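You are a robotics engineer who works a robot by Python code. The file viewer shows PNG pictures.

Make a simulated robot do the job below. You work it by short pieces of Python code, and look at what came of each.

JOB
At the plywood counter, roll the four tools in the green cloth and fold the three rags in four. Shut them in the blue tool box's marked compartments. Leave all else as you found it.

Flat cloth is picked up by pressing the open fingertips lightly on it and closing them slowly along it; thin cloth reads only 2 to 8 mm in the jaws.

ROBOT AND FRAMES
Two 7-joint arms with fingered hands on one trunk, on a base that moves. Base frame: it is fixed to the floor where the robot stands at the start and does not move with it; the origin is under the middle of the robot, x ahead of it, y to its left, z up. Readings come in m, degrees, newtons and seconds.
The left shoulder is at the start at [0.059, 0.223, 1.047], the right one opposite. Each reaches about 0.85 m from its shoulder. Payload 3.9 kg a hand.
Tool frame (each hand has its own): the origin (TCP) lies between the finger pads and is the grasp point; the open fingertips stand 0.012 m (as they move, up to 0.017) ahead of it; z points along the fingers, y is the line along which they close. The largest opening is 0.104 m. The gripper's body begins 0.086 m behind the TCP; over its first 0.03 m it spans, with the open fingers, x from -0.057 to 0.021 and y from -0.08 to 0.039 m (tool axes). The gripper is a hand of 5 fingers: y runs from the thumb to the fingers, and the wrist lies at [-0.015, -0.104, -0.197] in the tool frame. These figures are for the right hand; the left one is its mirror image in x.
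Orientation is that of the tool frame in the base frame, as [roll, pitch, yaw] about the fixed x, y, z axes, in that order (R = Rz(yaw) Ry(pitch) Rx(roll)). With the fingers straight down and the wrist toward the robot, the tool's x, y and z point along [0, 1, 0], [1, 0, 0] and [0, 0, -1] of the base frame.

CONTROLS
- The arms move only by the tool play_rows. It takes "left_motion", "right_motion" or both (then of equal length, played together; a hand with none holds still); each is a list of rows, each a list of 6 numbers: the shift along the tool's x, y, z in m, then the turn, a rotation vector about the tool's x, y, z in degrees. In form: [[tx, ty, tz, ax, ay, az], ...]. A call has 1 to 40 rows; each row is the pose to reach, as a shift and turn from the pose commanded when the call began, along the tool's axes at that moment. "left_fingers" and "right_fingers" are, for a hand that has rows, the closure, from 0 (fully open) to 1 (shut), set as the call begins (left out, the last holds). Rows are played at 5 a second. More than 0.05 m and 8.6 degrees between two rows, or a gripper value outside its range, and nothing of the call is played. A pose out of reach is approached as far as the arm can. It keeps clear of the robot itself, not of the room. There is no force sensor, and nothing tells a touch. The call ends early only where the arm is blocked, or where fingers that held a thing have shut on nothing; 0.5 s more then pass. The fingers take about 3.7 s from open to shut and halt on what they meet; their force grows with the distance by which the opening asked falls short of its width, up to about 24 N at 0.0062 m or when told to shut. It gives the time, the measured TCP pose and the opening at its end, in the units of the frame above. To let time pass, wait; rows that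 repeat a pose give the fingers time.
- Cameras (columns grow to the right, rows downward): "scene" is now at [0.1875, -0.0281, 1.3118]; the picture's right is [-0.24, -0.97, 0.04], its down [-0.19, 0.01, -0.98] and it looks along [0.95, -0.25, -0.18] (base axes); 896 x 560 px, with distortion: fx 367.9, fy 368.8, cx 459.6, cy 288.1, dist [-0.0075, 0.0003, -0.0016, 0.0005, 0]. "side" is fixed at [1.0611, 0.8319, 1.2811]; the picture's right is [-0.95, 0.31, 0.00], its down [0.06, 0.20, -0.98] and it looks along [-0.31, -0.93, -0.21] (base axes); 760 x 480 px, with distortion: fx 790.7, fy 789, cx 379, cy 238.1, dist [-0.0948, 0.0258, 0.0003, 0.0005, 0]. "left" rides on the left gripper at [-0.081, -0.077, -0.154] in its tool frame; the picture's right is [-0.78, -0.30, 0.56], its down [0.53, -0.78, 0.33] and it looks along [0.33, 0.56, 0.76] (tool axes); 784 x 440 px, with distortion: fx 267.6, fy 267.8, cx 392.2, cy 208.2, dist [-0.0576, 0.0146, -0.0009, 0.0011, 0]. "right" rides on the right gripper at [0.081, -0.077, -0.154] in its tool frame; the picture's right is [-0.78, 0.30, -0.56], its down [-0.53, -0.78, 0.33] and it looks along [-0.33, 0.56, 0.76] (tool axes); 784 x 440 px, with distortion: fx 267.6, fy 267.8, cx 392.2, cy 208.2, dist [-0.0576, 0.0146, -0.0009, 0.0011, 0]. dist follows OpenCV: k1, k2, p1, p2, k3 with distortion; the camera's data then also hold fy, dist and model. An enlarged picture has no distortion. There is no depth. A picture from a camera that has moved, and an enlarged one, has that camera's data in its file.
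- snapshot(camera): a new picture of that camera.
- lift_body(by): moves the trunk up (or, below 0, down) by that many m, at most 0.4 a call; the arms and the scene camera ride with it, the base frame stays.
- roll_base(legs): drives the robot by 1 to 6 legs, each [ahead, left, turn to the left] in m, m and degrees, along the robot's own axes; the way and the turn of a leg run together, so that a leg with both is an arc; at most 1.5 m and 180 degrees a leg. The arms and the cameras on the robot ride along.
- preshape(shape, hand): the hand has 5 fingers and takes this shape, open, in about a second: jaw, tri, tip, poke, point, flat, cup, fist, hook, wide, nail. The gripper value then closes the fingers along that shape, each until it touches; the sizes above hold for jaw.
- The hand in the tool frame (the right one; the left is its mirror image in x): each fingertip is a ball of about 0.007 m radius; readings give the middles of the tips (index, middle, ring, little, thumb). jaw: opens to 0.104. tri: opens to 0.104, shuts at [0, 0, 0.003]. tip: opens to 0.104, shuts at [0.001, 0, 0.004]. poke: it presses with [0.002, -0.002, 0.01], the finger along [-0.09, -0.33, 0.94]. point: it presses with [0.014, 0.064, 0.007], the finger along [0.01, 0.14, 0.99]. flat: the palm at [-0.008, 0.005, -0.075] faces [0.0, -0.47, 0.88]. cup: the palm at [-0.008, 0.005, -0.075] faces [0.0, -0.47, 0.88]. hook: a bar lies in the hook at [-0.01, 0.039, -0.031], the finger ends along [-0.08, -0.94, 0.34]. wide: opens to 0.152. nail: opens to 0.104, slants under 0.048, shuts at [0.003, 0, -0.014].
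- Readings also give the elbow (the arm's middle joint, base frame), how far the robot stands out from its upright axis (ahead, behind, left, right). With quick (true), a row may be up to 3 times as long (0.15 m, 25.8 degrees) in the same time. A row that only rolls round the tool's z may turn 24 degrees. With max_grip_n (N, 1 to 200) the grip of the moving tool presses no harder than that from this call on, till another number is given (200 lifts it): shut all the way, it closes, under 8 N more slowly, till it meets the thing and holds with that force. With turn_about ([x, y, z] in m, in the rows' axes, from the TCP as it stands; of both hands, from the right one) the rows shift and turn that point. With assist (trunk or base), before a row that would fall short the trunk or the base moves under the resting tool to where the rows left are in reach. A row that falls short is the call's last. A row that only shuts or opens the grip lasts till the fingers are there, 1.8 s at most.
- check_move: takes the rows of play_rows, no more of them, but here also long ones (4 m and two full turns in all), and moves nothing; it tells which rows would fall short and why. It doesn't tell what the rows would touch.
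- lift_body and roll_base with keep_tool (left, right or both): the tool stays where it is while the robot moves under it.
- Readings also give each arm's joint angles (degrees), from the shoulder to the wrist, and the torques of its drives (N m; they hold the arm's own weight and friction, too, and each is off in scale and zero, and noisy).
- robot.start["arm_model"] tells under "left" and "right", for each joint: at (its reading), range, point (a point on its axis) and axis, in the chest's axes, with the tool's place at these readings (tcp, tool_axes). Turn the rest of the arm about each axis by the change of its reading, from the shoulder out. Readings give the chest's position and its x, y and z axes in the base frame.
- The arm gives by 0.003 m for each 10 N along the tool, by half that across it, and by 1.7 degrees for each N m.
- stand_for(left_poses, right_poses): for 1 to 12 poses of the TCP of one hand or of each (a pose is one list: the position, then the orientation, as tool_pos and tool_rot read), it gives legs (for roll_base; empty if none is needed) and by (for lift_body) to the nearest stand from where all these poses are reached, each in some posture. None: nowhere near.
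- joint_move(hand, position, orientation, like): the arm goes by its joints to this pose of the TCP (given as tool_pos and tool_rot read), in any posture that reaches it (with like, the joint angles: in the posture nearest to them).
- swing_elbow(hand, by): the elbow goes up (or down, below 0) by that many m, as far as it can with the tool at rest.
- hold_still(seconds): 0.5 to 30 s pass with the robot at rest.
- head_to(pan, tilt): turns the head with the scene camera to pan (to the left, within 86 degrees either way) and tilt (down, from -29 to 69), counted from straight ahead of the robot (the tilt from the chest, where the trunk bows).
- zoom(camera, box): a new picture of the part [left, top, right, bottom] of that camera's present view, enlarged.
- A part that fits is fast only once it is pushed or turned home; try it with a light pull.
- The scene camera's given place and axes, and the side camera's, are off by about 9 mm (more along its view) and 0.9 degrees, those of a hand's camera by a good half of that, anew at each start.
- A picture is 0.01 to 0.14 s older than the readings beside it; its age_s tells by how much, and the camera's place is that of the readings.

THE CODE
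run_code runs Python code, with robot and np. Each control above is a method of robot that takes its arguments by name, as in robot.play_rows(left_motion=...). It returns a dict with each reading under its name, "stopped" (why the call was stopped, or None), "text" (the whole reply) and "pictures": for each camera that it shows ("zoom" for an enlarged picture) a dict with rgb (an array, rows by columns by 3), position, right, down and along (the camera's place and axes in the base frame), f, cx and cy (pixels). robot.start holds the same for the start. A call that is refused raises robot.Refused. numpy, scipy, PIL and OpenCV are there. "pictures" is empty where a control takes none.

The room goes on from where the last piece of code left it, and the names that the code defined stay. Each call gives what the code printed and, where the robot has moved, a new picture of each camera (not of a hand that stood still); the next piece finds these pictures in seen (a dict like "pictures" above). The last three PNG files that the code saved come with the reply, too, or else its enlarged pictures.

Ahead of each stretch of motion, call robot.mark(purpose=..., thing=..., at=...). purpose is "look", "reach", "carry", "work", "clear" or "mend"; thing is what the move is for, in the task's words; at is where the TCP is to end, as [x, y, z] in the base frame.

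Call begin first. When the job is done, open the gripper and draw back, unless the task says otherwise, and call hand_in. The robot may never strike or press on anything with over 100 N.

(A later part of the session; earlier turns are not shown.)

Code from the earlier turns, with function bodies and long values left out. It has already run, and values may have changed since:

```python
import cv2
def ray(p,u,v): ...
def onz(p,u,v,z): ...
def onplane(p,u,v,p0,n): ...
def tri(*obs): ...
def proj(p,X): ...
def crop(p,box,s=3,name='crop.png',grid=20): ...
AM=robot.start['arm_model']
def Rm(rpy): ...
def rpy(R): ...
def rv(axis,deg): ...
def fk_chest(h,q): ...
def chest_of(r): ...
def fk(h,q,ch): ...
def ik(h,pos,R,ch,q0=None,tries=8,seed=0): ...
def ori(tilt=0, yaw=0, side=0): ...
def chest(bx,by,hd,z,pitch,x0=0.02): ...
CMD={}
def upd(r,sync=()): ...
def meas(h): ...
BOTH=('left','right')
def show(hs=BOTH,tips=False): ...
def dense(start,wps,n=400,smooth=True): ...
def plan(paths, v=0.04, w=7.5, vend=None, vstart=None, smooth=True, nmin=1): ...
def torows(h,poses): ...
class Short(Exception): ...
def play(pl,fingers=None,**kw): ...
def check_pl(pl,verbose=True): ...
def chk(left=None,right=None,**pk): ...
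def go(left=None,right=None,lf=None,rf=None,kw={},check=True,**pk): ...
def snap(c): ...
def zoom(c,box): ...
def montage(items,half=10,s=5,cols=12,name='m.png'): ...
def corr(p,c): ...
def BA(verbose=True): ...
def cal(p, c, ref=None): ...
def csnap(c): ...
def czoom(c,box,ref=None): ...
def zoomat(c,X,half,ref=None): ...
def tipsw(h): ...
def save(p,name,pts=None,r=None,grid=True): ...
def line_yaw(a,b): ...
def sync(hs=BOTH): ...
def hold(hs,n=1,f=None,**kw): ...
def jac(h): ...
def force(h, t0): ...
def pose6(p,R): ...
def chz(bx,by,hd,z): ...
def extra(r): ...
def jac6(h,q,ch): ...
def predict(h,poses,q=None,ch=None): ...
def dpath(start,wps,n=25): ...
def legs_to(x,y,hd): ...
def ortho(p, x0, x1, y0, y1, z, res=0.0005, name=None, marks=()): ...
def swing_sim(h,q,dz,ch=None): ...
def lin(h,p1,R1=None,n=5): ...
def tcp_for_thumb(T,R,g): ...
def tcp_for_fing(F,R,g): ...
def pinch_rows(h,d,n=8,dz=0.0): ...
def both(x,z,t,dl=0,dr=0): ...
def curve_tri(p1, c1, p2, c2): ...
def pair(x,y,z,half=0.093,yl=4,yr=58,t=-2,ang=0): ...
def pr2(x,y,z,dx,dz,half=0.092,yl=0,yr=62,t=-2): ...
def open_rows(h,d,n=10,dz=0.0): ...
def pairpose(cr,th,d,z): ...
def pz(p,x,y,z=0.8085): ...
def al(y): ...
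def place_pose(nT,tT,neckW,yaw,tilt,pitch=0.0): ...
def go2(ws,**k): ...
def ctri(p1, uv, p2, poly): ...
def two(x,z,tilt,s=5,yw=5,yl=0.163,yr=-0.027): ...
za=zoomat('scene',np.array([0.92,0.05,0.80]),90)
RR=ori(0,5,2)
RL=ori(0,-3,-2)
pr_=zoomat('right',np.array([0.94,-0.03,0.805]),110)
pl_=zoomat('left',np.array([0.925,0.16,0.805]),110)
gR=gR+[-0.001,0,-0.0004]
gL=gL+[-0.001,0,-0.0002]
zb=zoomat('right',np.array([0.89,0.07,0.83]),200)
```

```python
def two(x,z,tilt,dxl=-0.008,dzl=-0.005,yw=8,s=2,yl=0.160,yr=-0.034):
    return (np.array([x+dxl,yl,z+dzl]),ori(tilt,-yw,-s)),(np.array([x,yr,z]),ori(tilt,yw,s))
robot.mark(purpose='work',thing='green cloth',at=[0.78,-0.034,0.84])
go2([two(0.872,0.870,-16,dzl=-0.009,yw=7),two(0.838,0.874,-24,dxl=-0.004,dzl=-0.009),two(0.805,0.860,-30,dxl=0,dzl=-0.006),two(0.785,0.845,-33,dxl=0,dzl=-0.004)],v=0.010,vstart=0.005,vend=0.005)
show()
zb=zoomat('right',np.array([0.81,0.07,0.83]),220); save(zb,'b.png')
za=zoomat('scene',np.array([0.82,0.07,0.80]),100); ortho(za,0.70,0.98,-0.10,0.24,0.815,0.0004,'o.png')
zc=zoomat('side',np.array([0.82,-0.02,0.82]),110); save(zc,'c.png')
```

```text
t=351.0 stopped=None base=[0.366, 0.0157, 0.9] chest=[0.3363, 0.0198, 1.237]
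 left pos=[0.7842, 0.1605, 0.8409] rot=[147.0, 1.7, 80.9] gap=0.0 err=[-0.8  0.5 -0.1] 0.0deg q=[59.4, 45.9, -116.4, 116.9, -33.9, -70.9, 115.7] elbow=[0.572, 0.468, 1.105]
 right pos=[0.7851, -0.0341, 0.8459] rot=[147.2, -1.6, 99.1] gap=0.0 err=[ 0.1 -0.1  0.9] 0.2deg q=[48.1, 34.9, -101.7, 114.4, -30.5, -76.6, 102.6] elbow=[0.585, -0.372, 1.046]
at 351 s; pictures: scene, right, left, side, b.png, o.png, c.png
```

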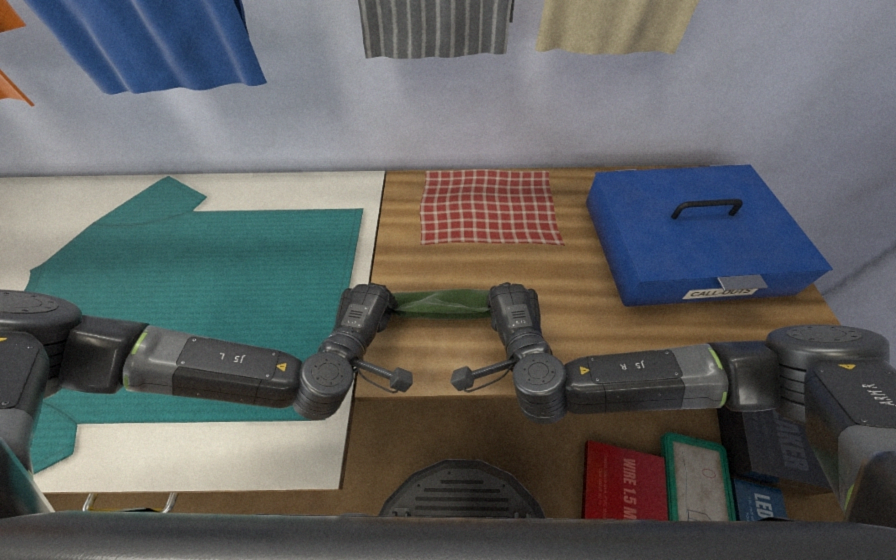

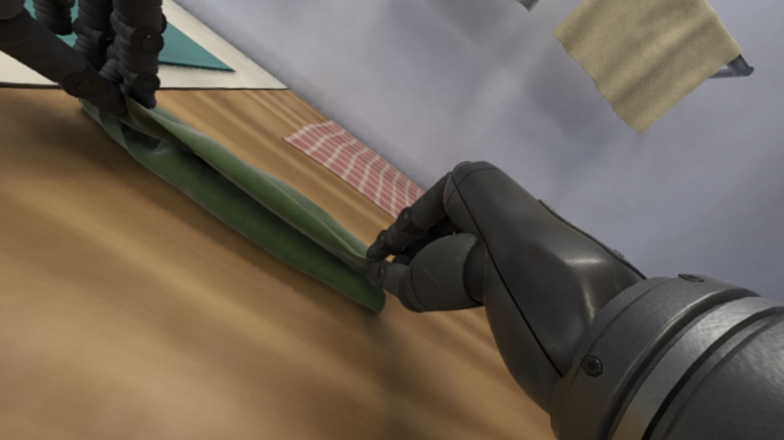

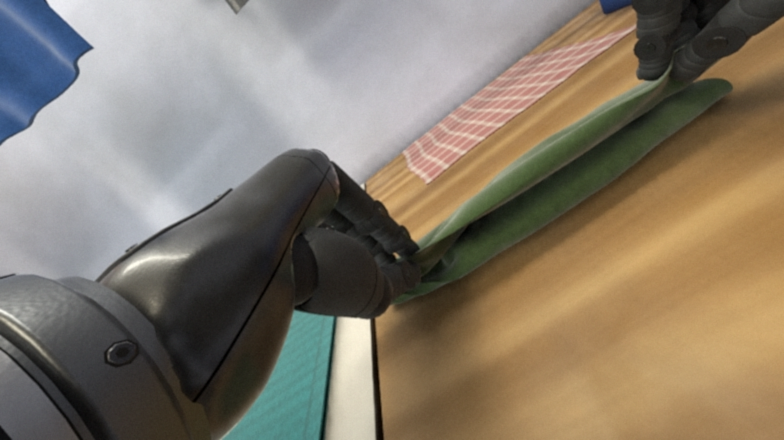

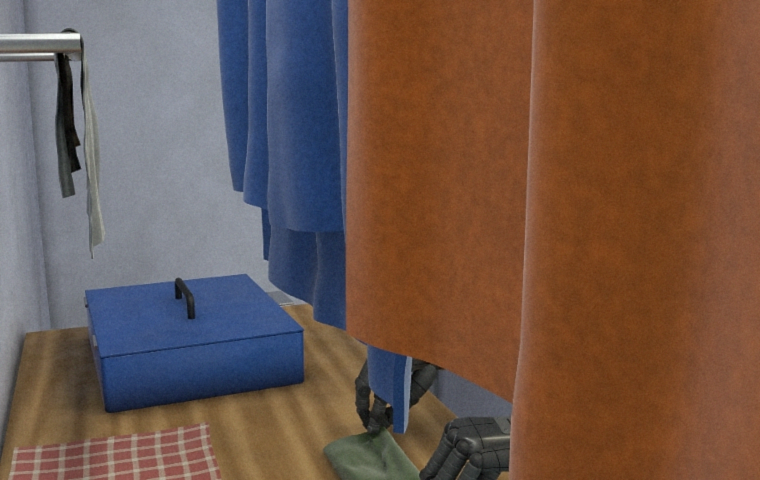

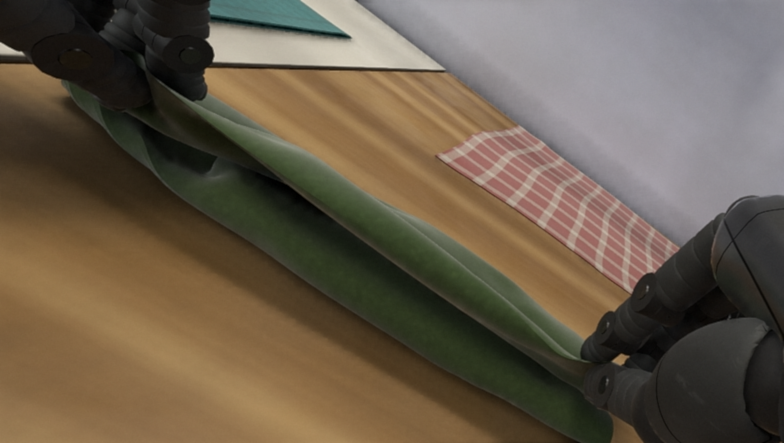

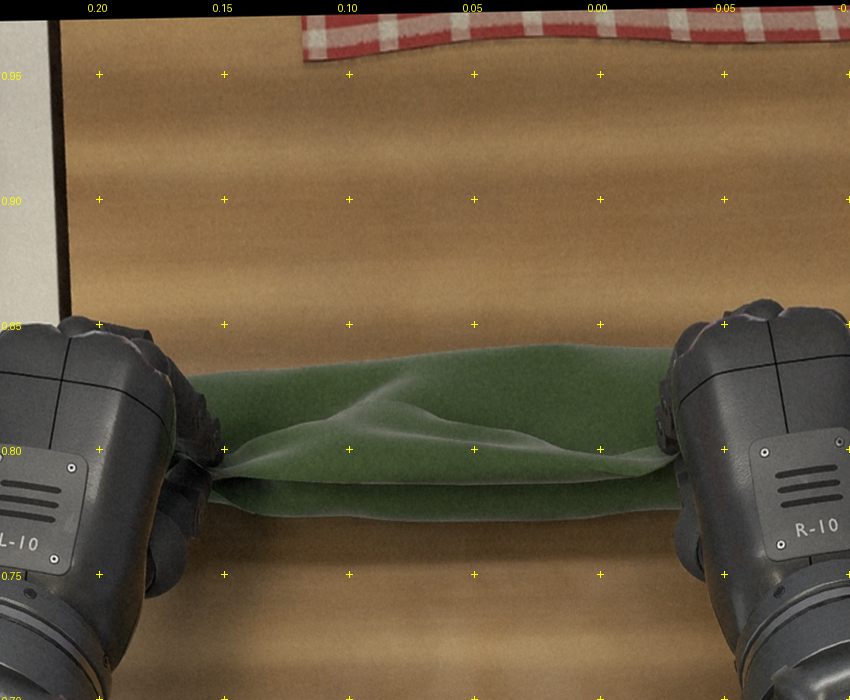

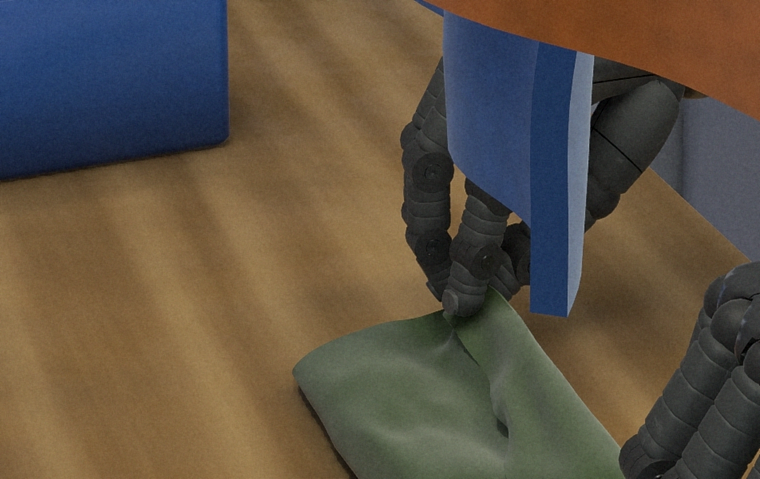

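```python
robot.mark(purpose='work',thing='green cloth',at=[0.745,-0.034,0.818])
go2([two(0.765,0.834,-34,dxl=0.002,dzl=-0.002),two(0.748,0.823,-34,dxl=0.003,dzl=0),two(0.740,0.8165,-32,dxl=0.003,dzl=0)],v=0.007,vstart=0.004,vend=0.004)
show(tips=True)
zb=zoomat('right',np.array([0.78,0.07,0.82]),220); save(zb,'b.png')
za=zoomat('scene',np.array([0.79,0.07,0.80]),100); ortho(za,0.68,0.92,-0.10,0.24,0.815,0.0004,'o.png')
zc=zoomat('side',np.array([0.79,-0.02,0.82]),110); save(zc,'c.png')
```

```text
t=353.4 stopped=None base=[0.366, 0.0157, 0.9] chest=[0.3358, 0.0198, 1.2368]
 left pos=[0.7427, 0.1603, 0.8169] rot=[147.7, 1.9, 81.0] gap=0.0 err=[-0.3  0.3  0.4] 0.4deg q=[54.6, 45.4, -119.2, 117.9, -39.0, -75.5, 117.6] elbow=[0.561, 0.466, 1.087]
   tips=[[0.7479, 0.1528, 0.8154], [0.7476, 0.1703, 0.8136], [0.748, 0.1881, 0.8149], [0.7446, 0.2036, 0.8269], [0.7382, 0.16, 0.8105]] tq=[11.45, 2.15, 3.76, 4.48, -0.61, -0.07, 0.03]
 right pos=[0.7392, -0.0338, 0.8167] rot=[148.1, -1.7, 99.1] gap=0.0 err=[-0.8  0.2  0.2] 0.1deg q=[42.8, 34.3, -105.2, 114.9, -36.4, -80.4, 105.0] elbow=[0.567, -0.37, 1.026]
   tips=[[0.7447, -0.0257, 0.8157], [0.7437, -0.0455, 0.8133], [0.7446, -0.0616, 0.8151], [0.7418, -0.077, 0.8266], [0.7345, -0.034, 0.8104]] tq=[12.95, 2.36, 3.69, 2.97, -1.04, 0.03, 0.1]
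at 354 s; pictures: scene, right, left, side, b.png, o.png, c.png
```

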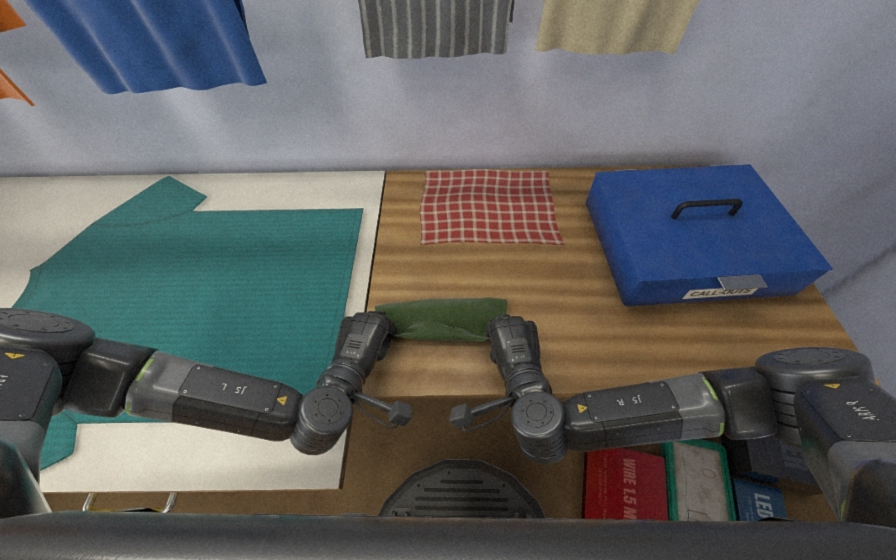

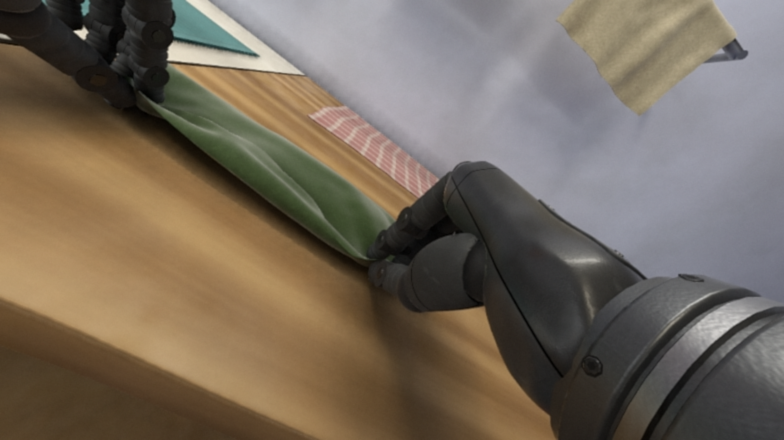

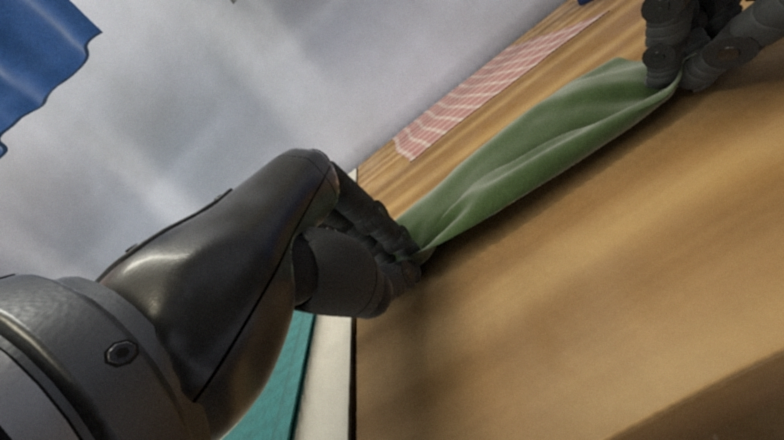

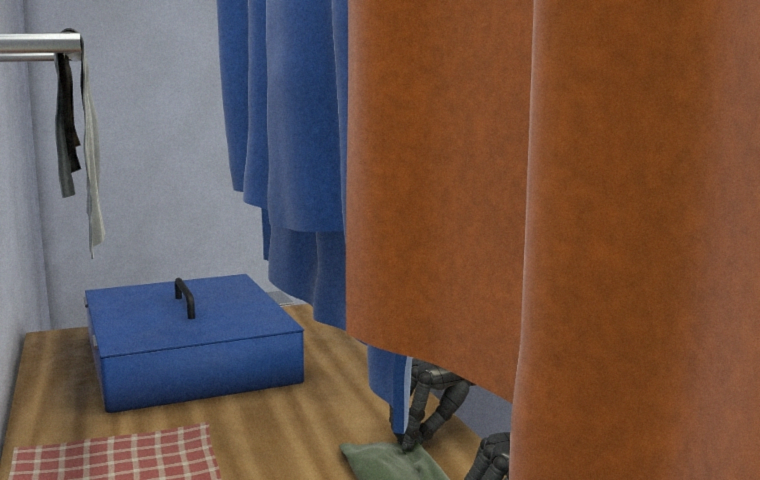

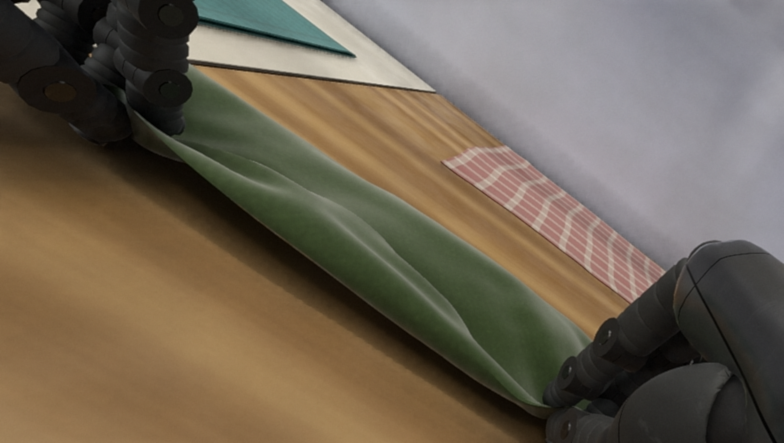

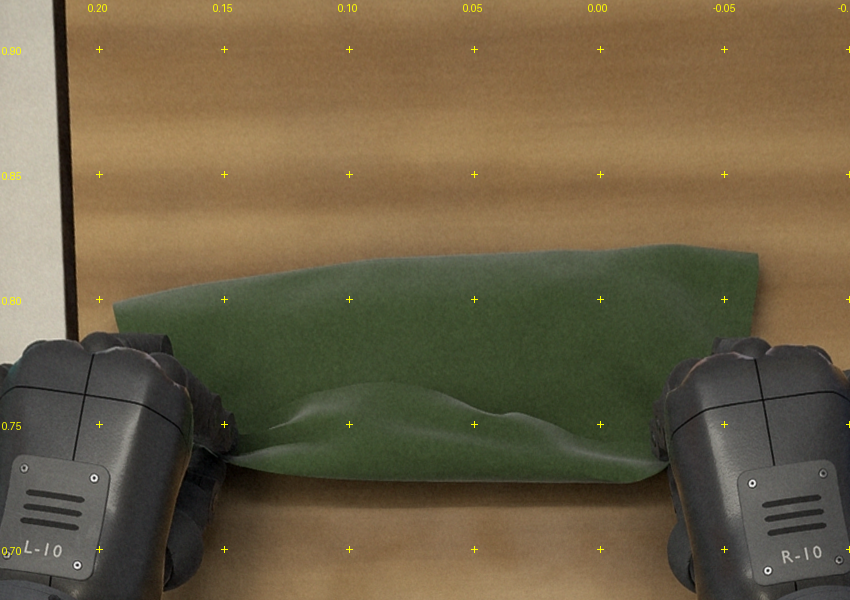

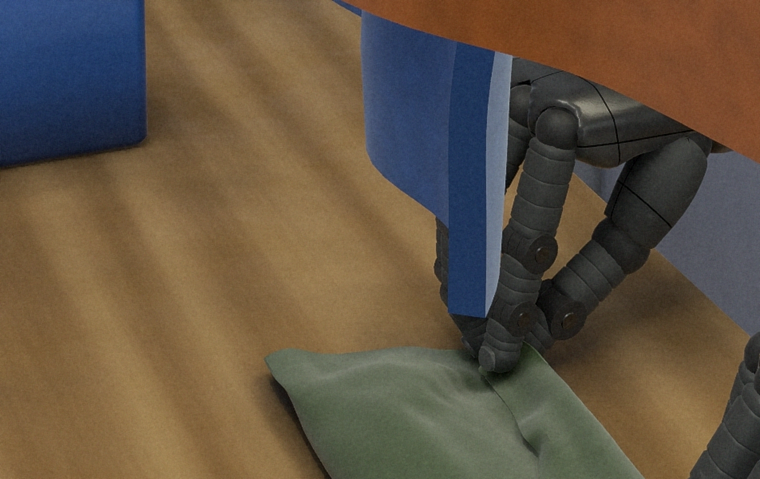

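```python
robot.mark(purpose='clear',thing='green cloth',at=[0.73,-0.04,0.87])
pl={h:lin(h,CMD[h][0]+CMD[h][1][:,1]*0.013+[-0.004,0,0.001],n=6) for h in BOTH}
play(pl,{h:0.66 for h in BOTH})
pL,RL_=CMD['left']; pR,RR_=CMD['right']
go(left=[(pL+[-0.014,0.002,0.008],RL_),(pL+[-0.022,0.012,0.05],ori(-22,-8,-2))],right=[(pR+[-0.014,-0.002,0.008],RR_),(pR+[-0.022,-0.012,0.05],ori(-22,8,2))],vstart=0.006,vend=0.012,v=0.02)
show()
zb=zoomat('right',np.array([0.77,0.07,0.81]),220); save(zb,'b.png')
za=zoomat('scene',np.array([0.79,0.07,0.80]),100); ortho(za,0.68,0.92,-0.10,0.24,0.815,0.0004,'o.png')
zc=zoomat('side',np.array([0.79,-0.02,0.82]),110); save(zc,'c.png')
```

```text
t=356.9 stopped=None base=[0.366, 0.0157, 0.9] chest=[0.3359, 0.0198, 1.2372]
 left pos=[0.7271, 0.1705, 0.8745] rot=[157.8, 1.6, 81.2] gap=0.0355 err=[-0.8  0.   0.1] 0.3deg q=[64.2, 52.5, -116.6, 132.7, -19.2, -73.7, 105.8] elbow=[0.557, 0.494, 1.135]
 right pos=[0.7248, -0.045, 0.8753] rot=[158.1, -1.8, 98.8] gap=0.0355 err=[-0.1 -0.5  0.9] 0.1deg q=[49.8, 38.7, -100.3, 129.7, -16.6, -85.0, 94.9] elbow=[0.582, -0.3901, 1.06]
at 357 s; pictures: scene, right, left, side, b.png, o.png, c.png
```

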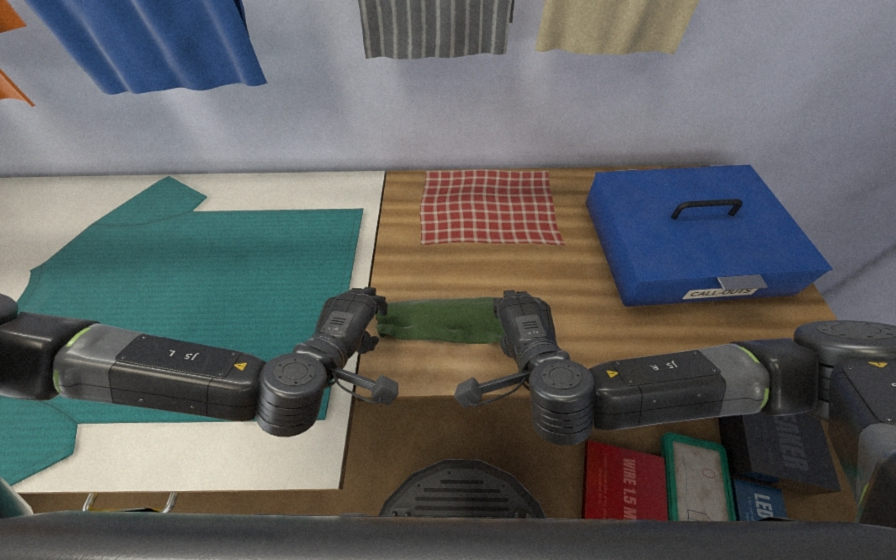

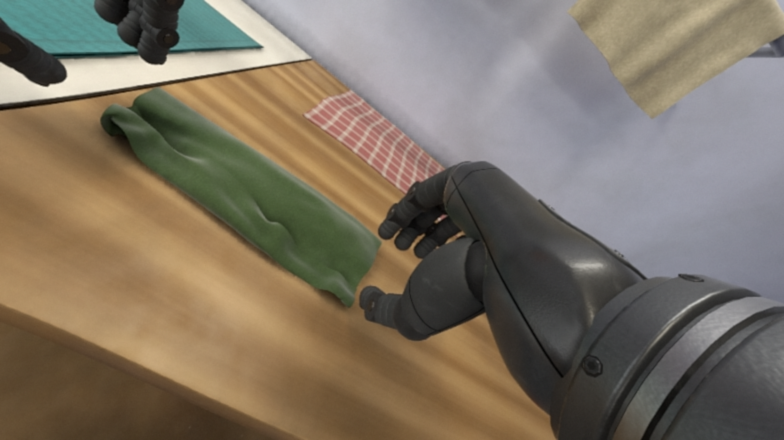

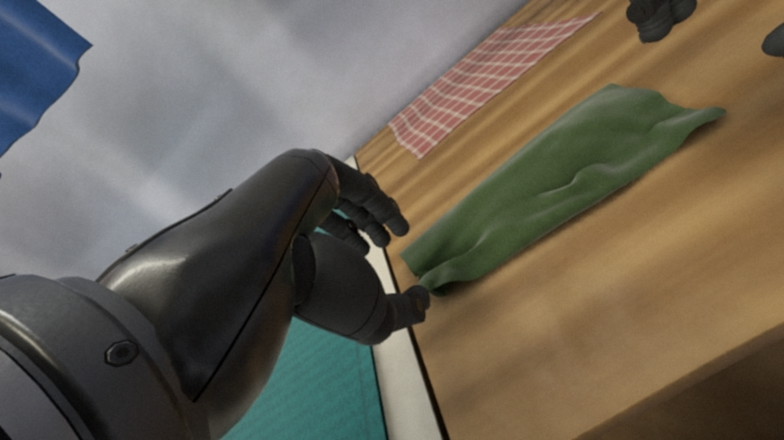

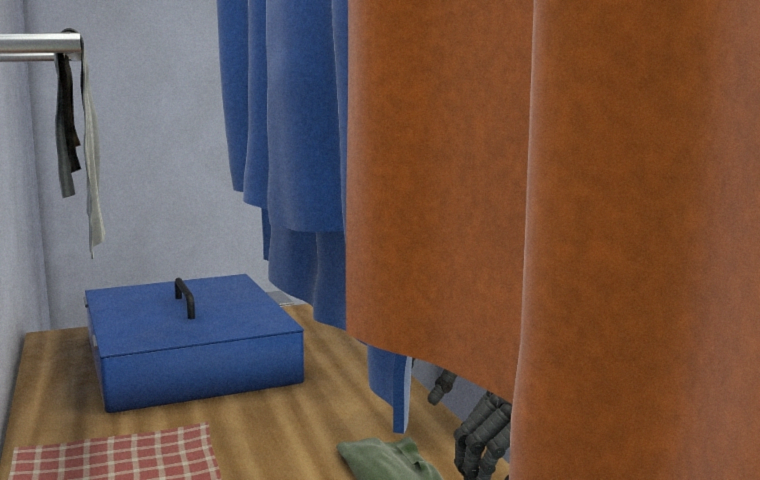

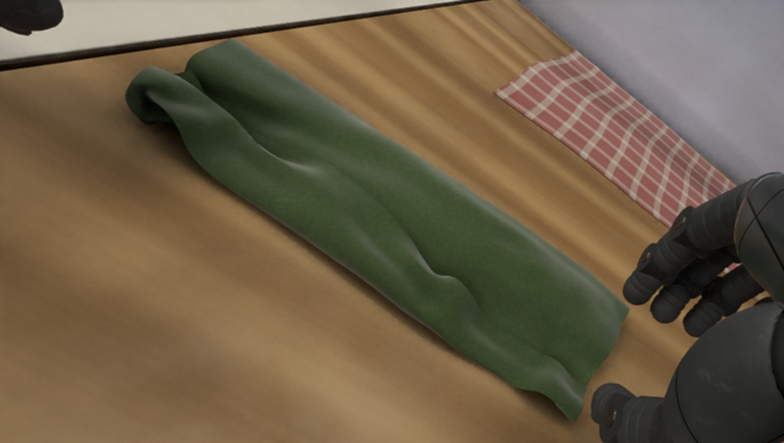

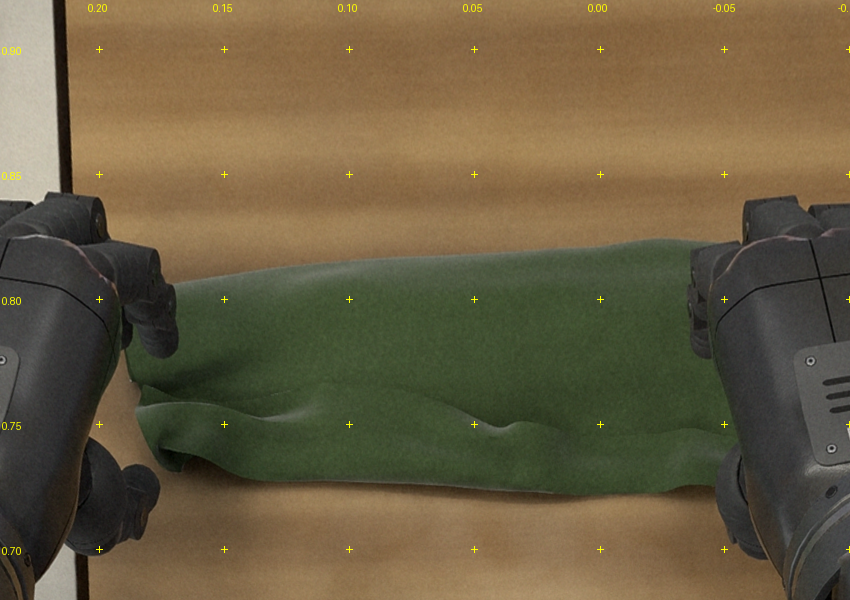

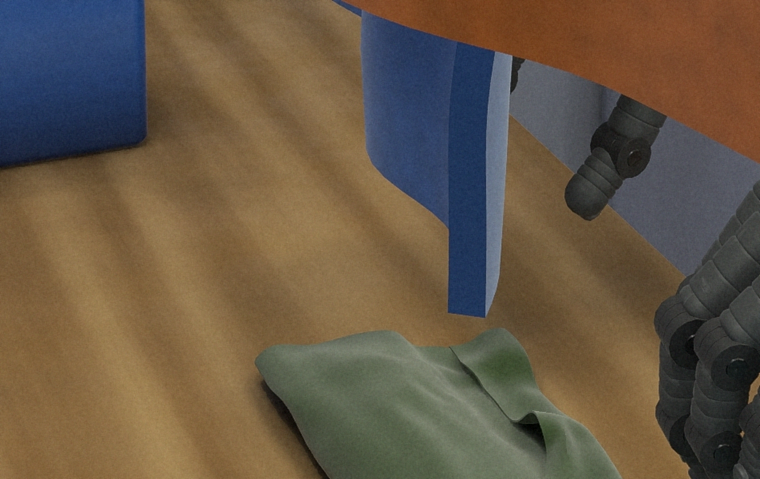

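```python
X=np.array([0.752,0.04,0.815])
za=zoomat('scene',X,50); save(za,'a.png')
zb=zoomat('right',X,100); save(zb,'b.png')
zc=zoomat('left',X,100); save(zc,'c.png')
zs=zoomat('side',np.array([0.76,0.0,0.81]),64)
```

```text
at 357 s; pictures: a.png, b.png, c.png
```

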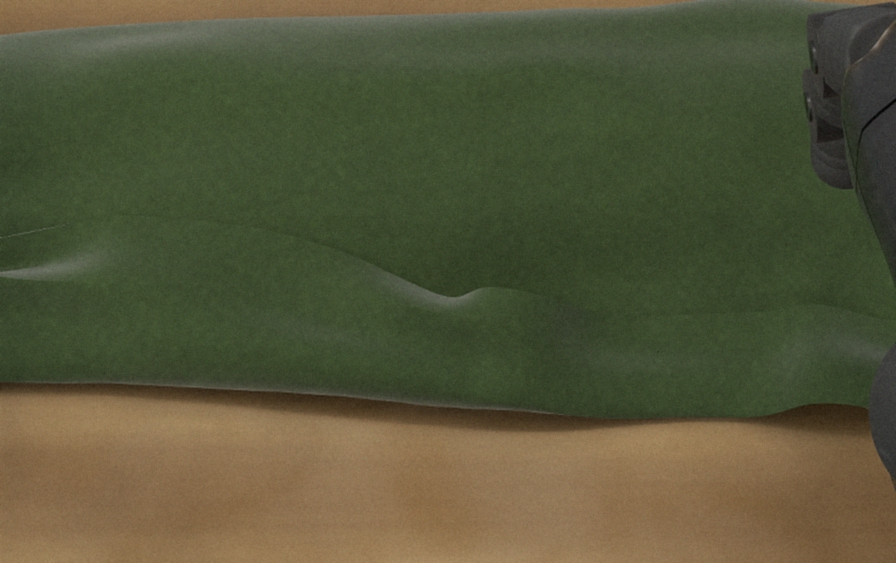

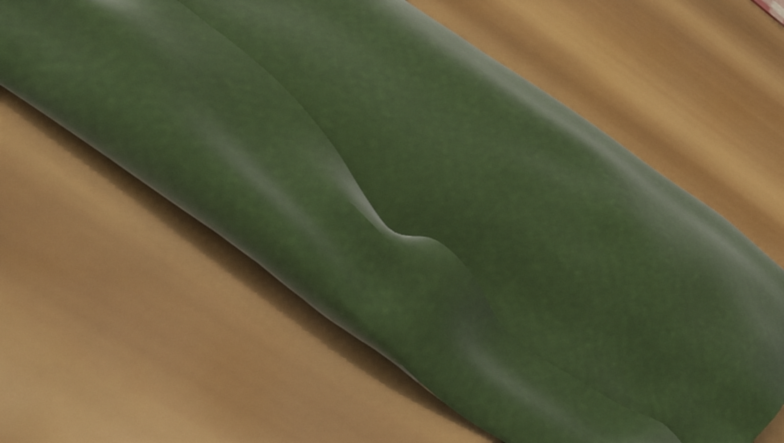

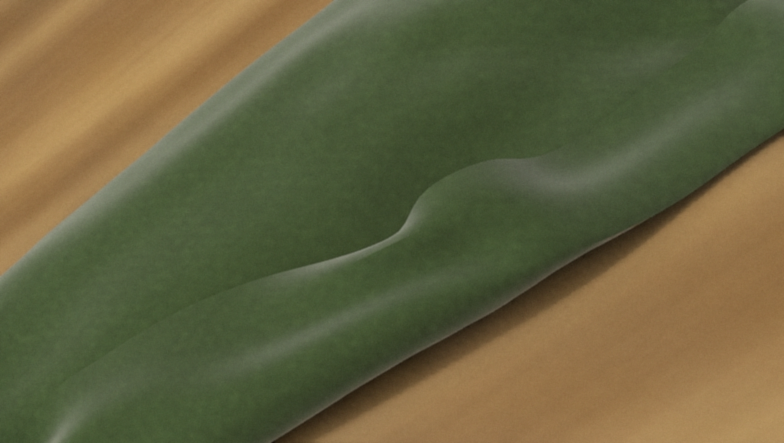

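```python
print('spot',tri((za,455,296),(zb,396,234),(zc,402,232)))
pa=[(150,215),(250,225),(330,247),(400,278),(455,296),(480,287),(530,290),(580,310),(640,315),(740,311),(810,303)]
pb=[(182,0),(250,58),(300,108),(345,165),(396,234),(430,237),(465,265),(490,305),(530,350),(600,388),(660,420)]
for uv in [(330,247),(250,225),(400,278),(500,287),(530,290),(700,313)]: print(uv,ctri(za,uv,zb,pb))
# plane sweep for the height of the bundle's top
def sweep(ps,x0,x1,y0,y1,zs,res=0.0005,win=25):
    out=[]
    for z in zs:
        ims=[]
        for p in ps:
            g=np.array(ortho_raw(p,x0,x1,y0,y1,z,res),'f4')[...,1]; g=cv2.GaussianBlur(g,(0,0),1.2)-cv2.GaussianBlur(g,(0,0),5); g/=np.sqrt(cv2.blur(g*g,(win,win))+1e-3); ims.append(g)
        s=0
        for i in range(len(ims)):
            for j in range(i): s=s+cv2.blur(ims[i]*ims[j],(win*2,win//2))
        out.append(s/(len(ims)*(len(ims)-1)/2))
    out=np.array(out); return np.array(zs)[out.argmax(0)],out.max(0)
def ortho_raw(p,x0,x1,y0,y1,z,res):
    xs=np.arange(x1,x0,-res); ys=np.arange(y1,y0,-res); X_,Y_=np.meshgrid(xs,ys,indexing='ij')
    uv=proj(p,np.stack([X_.ravel(),Y_.ravel(),np.full(X_.size,z)],1)); uv=np.array(uv)
    return cv2.remap(p['rgb'],uv[:,0].reshape(X_.shape).astype('f4'),uv[:,1].reshape(X_.shape).astype('f4'),cv2.INTER_LINEAR)
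Zm,Sc=sweep([za,zb,zc],0.72,0.825,0.0,0.09,np.arange(0.80,0.84,0.0005),res=0.0003)
for i in range(10,Zm.shape[0],14): print(round(0.825-i*0.0003,3),[(round(float(Zm[i,j]),4),round(float(Sc[i,j]),2)) for j in (50,110,170,230)])
```

```text
spot (array([0.7487, 0.0394, 0.8144]), [0.0007, 0.0008, 0.0003])
(330, 247) (array([0.7629, 0.0662, 0.8099]), 0.0)
(250, 225) (array([0.7665, 0.0834, 0.8122]), 0.0)
(400, 278) (array([0.7546, 0.0509, 0.8123]), 0.0)
(500, 287) (array([0.751 , 0.0298, 0.8159]), 0.0)
(530, 290) (array([0.7509, 0.0236, 0.8149]), 0.0)
(700, 313) (array([ 0.7504, -0.0123,  0.807 ]), 0.0)
0.822 [(0.8055, 0.25), (0.8075, 0.77), (0.808, 0.81), (0.8155, 0.62)]
0.818 [(0.814, 0.47), (0.824, 0.74), (0.825, 0.71), (0.8255, 0.66)]
0.814 [(0.8075, 0.28), (0.8095, 0.34), (0.811, 0.34), (0.8325, 0.21)]
0.809 [(0.8355, 0.25), (0.837, 0.32), (0.8355, 0.32), (0.82, 0.33)]
0.805 [(0.803, 0.18), (0.8205, 0.21), (0.8215, 0.44), (0.8225, 0.61)]
0.801 [(0.8175, 0.35), (0.836, 0.41), (0.8245, 0.67), (0.821, 0.53)]
0.797 [(0.825, 0.21), (0.8395, 0.43), (0.8395, 0.57), (0.8255, 0.41)]
0.793 [(0.825, 0.18), (0.8265, 0.43), (0.838, 0.26), (0.8285, 0.3)]
0.788 [(0.8245, 0.24), (0.825, 0.37), (0.8265, 0.26), (0.832, 0.32)]
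0.784 [(0.8365, 0.24), (0.824, 0.27), (0.824, 0.36), (0.8235, 0.31)]
0.78 [(0.8225, 0.34), (0.8355, 0.35), (0.8225, 0.36), (0.8385, 0.28)]
0.776 [(0.8215, 0.27), (0.821, 0.23), (0.8225, 0.31), (0.8215, 0.37)]
0.772 [(0.8205, 0.39), (0.82, 0.23), (0.8205, 0.22), (0.8345, 0.25)]
0.767 [(0.8215, 0.34), (0.8115, 0.26), (0.82, 0.29), (0.8085, 0.3)]
0.763 [(0.818, 0.29), (0.8185, 0.25), (0.8165, 0.37), (0.814, 0.32)]
0.759 [(0.814, 0.17), (0.8175, 0.26), (0.8135, 0.43), (0.827, 0.19)]
0.755 [(0.816, 0.35), (0.8145, 0.26), (0.829, 0.21), (0.8225, 0.17)]
0.751 [(0.816, 0.27), (0.8155, 0.22), (0.814, 0.73), (0.8335, 0.17)]
0.746 [(0.815, 0.51), (0.8325, 0.18), (0.816, 0.3), (0.821, 0.24)]
0.742 [(0.814, 0.54), (0.81, 0.37), (0.814, 0.41), (0.836, 0.26)]
0.738 [(0.816, 0.4), (0.8145, 0.65), (0.8185, 0.46), (0.8155, 0.28)]
0.734 [(0.8225, 0.4), (0.812, 0.31), (0.8135, 0.48), (0.8125, 0.34)]
0.73 [(0.8285, 0.68), (0.8245, 0.75), (0.8, 0.45), (0.8, 0.25)]
0.725 [(0.8025, 0.54), (0.8005, 1.18), (0.8, 1.03), (0.8, 1.01)]
0.721 [(0.82, 1.12), (0.81, 1.08), (0.808, 1.22), (0.8075, 1.2)]
at 357 s; pictures: none, as the robot has not moved
```

```python
Rs=ori(5,2); fo=Rs@np.array([0,0.0425,0.004])
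def F(x,z,y=0.032,R_=Rs): return (np.array([x,y,z])-R_@np.array([0,0.0425,0.004]),R_)
robot.mark(purpose='work',thing='green cloth',at=list(F(0.70,0.82)[0]))
go(right=[F(0.775,0.872,-0.01,ori(-6,5)),F(0.778,0.845,0.028),F(0.770,0.830)],left=[(np.array([0.725,0.23,0.895]),ori(-20,-8)),(np.array([0.73,0.29,0.915]),ori(-18,-8)),(np.array([0.735,0.31,0.92]),ori(-18,-8))],rf=0.32,vend=0.006,nmin=9)
go(right=[F(0.760,0.8205),F(0.751,0.8135),F(0.741,0.8118)],v=0.005,vstart=0.005,vend=0.004)
show(('right',),tips=True)
zb=zoomat('right',np.array([0.74,0.05,0.81]),160); save(zb,'b.png')
zc=zoomat('left',np.array([0.75,0.07,0.81]),110); save(zc,'c.png')
```

```text
t=362.0 stopped=None base=[0.366, 0.0157, 0.9] chest=[0.3357, 0.0212, 1.237]
 right pos=[0.6983, 0.0307, 0.8205] rot=[-175.0, 0.1, 92.0] gap=0.0703 err=[-0.7  0.2  1. ] 0.1deg q=[49.8, 19.7, -91.2, 113.2, 17.0, -92.4, 91.0] elbow=[0.619, -0.292, 1.032]
   tips=[[0.739, 0.0385, 0.8128], [0.7401, 0.0218, 0.8135], [0.7422, 0.0046, 0.8166], [0.7446, -0.0095, 0.8292], [0.6543, 0.0299, 0.8221]] tq=[15.62, -0.53, 4.2, 2.34, -0.8, 0.1, 0.07]
at 362 s; pictures: scene, right, left, side, b.png, c.png
```

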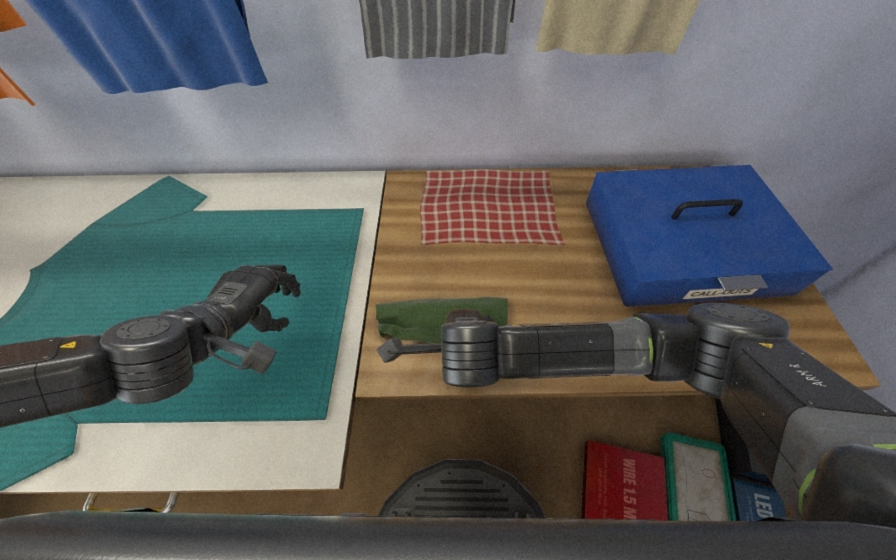

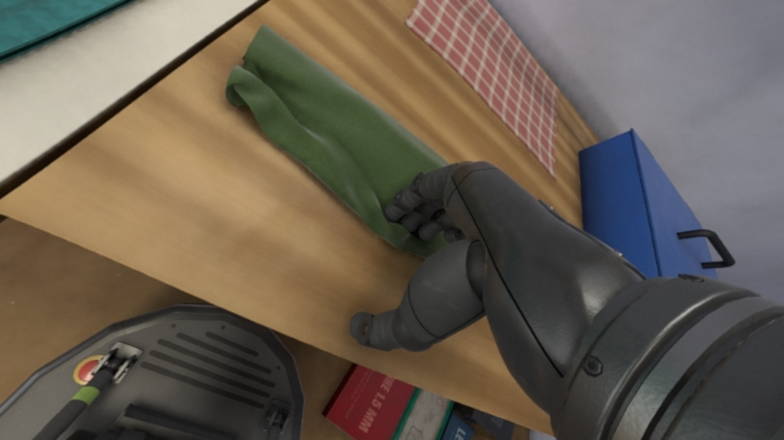

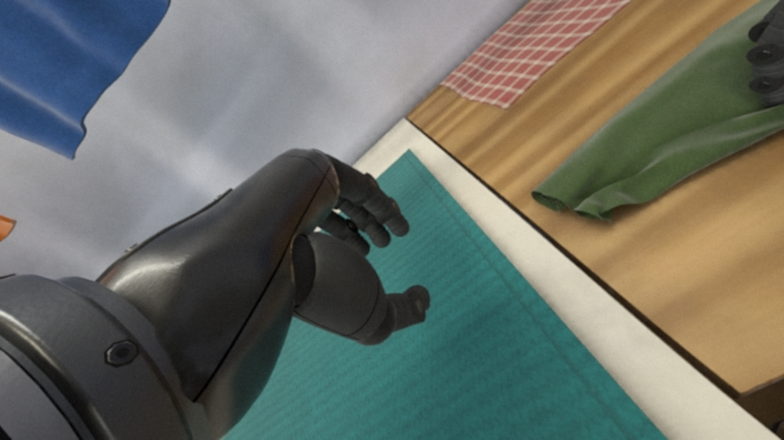

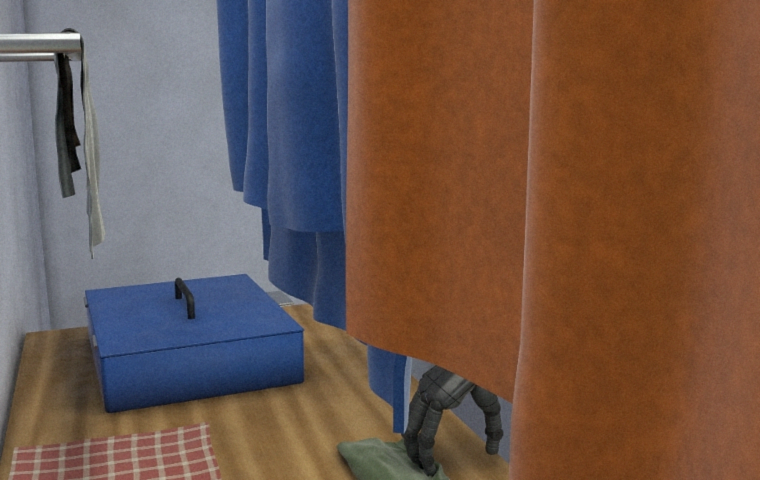

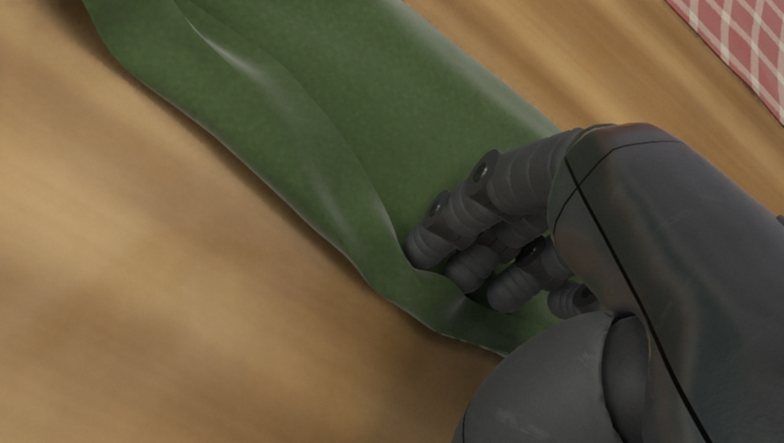

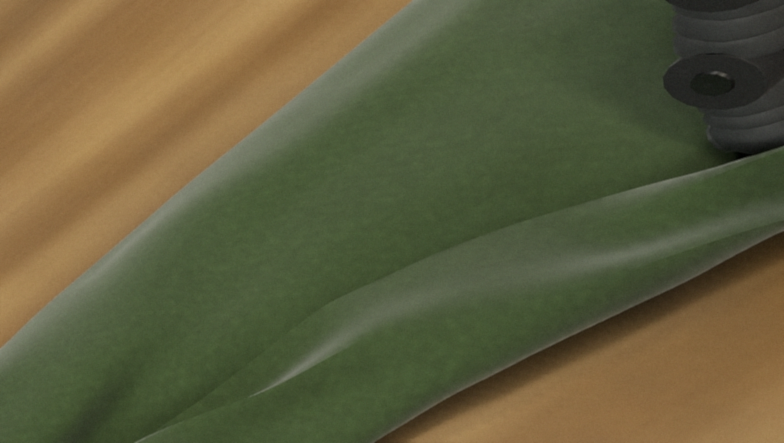

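```python
go(right=[F(0.728,0.8112,0.034),F(0.712,0.8115,0.040),F(0.698,0.8125,0.048)],v=0.006,vstart=0.005,vend=0.004)
show(('right',),tips=True)
zb=zoomat('right',np.array([0.72,0.07,0.81]),180); save(zb,'b.png')
zc=zoomat('left',np.array([0.74,0.09,0.81]),130); save(zc,'c.png')
```

```text
t=363.9 stopped=None base=[0.366, 0.0157, 0.9] chest=[0.3356, 0.0215, 1.2365]
 right pos=[0.6558, 0.0472, 0.8211] rot=[-175.0, 0.1, 92.0] gap=0.0703 err=[-0.2  0.7  0.9] 0.1deg q=[47.4, 16.1, -94.0, 116.6, 13.9, -98.5, 95.1] elbow=[0.612, -0.272, 1.017]
   tips=[[0.6965, 0.055, 0.8134], [0.6976, 0.0383, 0.8141], [0.6997, 0.0211, 0.8172], [0.7021, 0.007, 0.8298], [0.6118, 0.0464, 0.8227]] tq=[14.17, -2.02, 3.92, 2.49, -0.82, 0.02, 0.08]
at 364 s; pictures: scene, right, side, b.png, c.png
```

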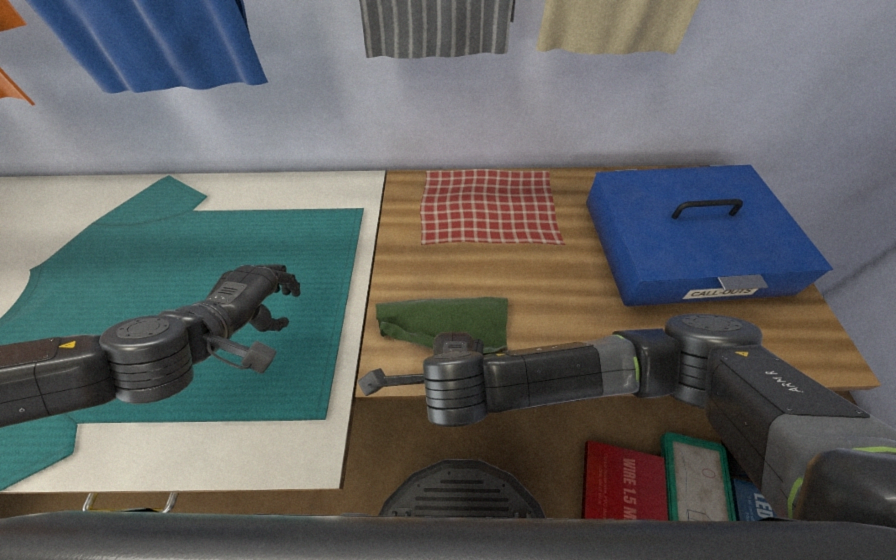

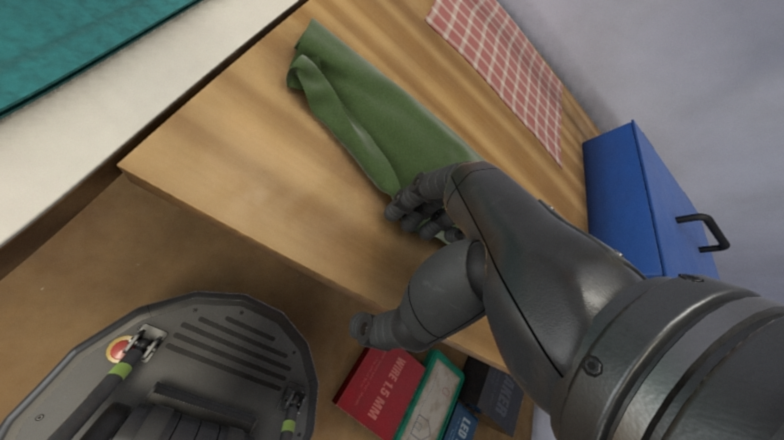

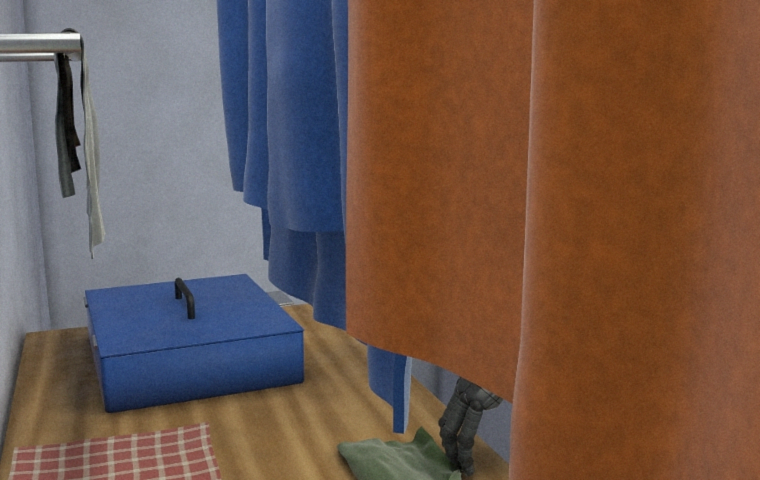

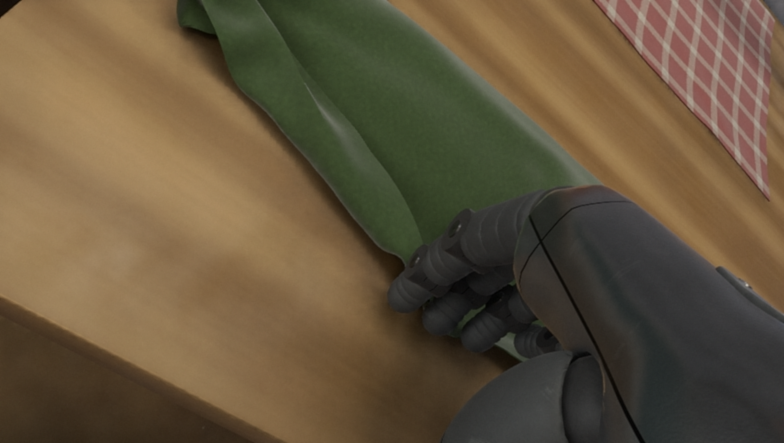

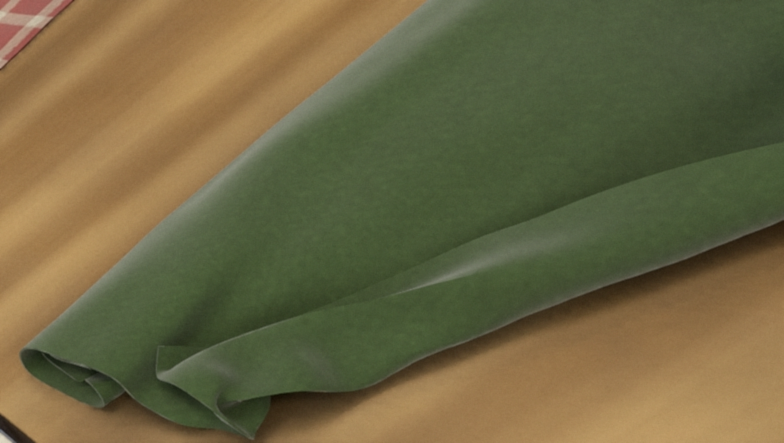

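```python
pb=[(258,0),(280,35),(303,77),(340,113),(385,175),(410,215),(420,245)]
for uv in [(300,314),(380,296),(500,229),(570,205),(640,182),(720,158),(780,144)]: print(uv,ctri(zc,uv,zb,pb))
pb=[(215,30),(240,88),(300,150),(380,245),(403,262)]
for uv in [(360,389),(450,345),(600,285),(780,222)]: print('fold',uv,ctri(zc,uv,zb,pb))
za=zoomat('scene',np.array([0.76,0.09,0.80]),80); ortho(za,0.68,0.85,-0.08,0.22,0.812,0.00035,'o.png')
```

```text
(300, 314) (array([0.7824, 0.1196, 0.7714]), 0.0)
(380, 296) (array([0.7494, 0.1237, 0.8082]), 0.0)
(500, 229) (array([0.7895, 0.0443, 0.7351]), 0.0)
(570, 205) (array([0.7658, 0.0504, 0.7638]), 0.0006)
(640, 182) (array([0.7444, 0.0595, 0.7914]), 0.001)
(720, 158) (array([0.7259, 0.0673, 0.8147]), 0.0011)
(780, 144) (array([0.7135, 0.0744, 0.8307]), 0.0008)
fold (360, 389) (array([0.7268, 0.1522, 0.8159]), 0.0)
fold (450, 345) (array([0.7421, 0.1132, 0.7802]), 0.0)
fold (600, 285) (array([0.7364, 0.0784, 0.7751]), 0.0)
fold (780, 222) (array([0.7154, 0.0661, 0.7991]), 0.0)
at 364 s; pictures: o.png
```

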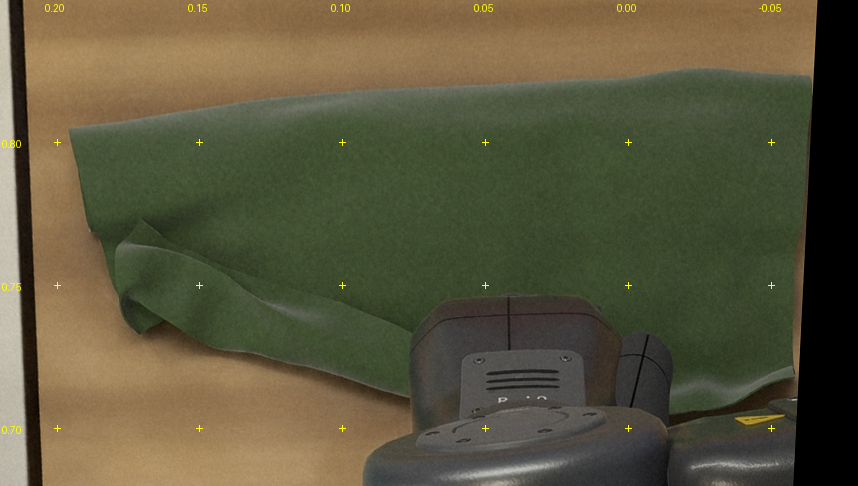

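```python
print(AM['right']['range'])
R2=ori(4,10,4)
W1=[F(0.705,0.828,0.060,ori(5,4,1)),F(0.745,0.842,0.095,ori(4,8,3)),F(0.768,0.832,0.114,R2),F(0.763,0.820,0.116,R2)]
W2=[F(0.753,0.8125,0.117,R2),F(0.738,0.8105,0.120,R2),F(0.715,0.8108,0.128,R2),F(0.690,0.8118,0.136,R2),F(0.680,0.815,0.138,R2)]
for o in predict('right',dpath(CMD['right'],W1+W2))[::20]: print(np.round(o[0]),np.round(o[1],3),round(o[3],4))
print(chk(right=W1+W2))
```

```text
[[-66.0, 170.0], [-23.0, 147.0], [-147.0, 147.0], [2.0, 144.0], [-164.0, 164.0], [-115.0, 115.0], [-172.0, 172.0]]
[ 47.  17. -94. 117.  14. -98.  95.] [ 0.611 -0.272  1.019] 0.0
[ 48.   8. -93. 107.  15. -89.  90.] [ 0.62  -0.224  1.018] 0.0
check 7 rows: every row is in reach
True
at 364 s; pictures: scene, side
```

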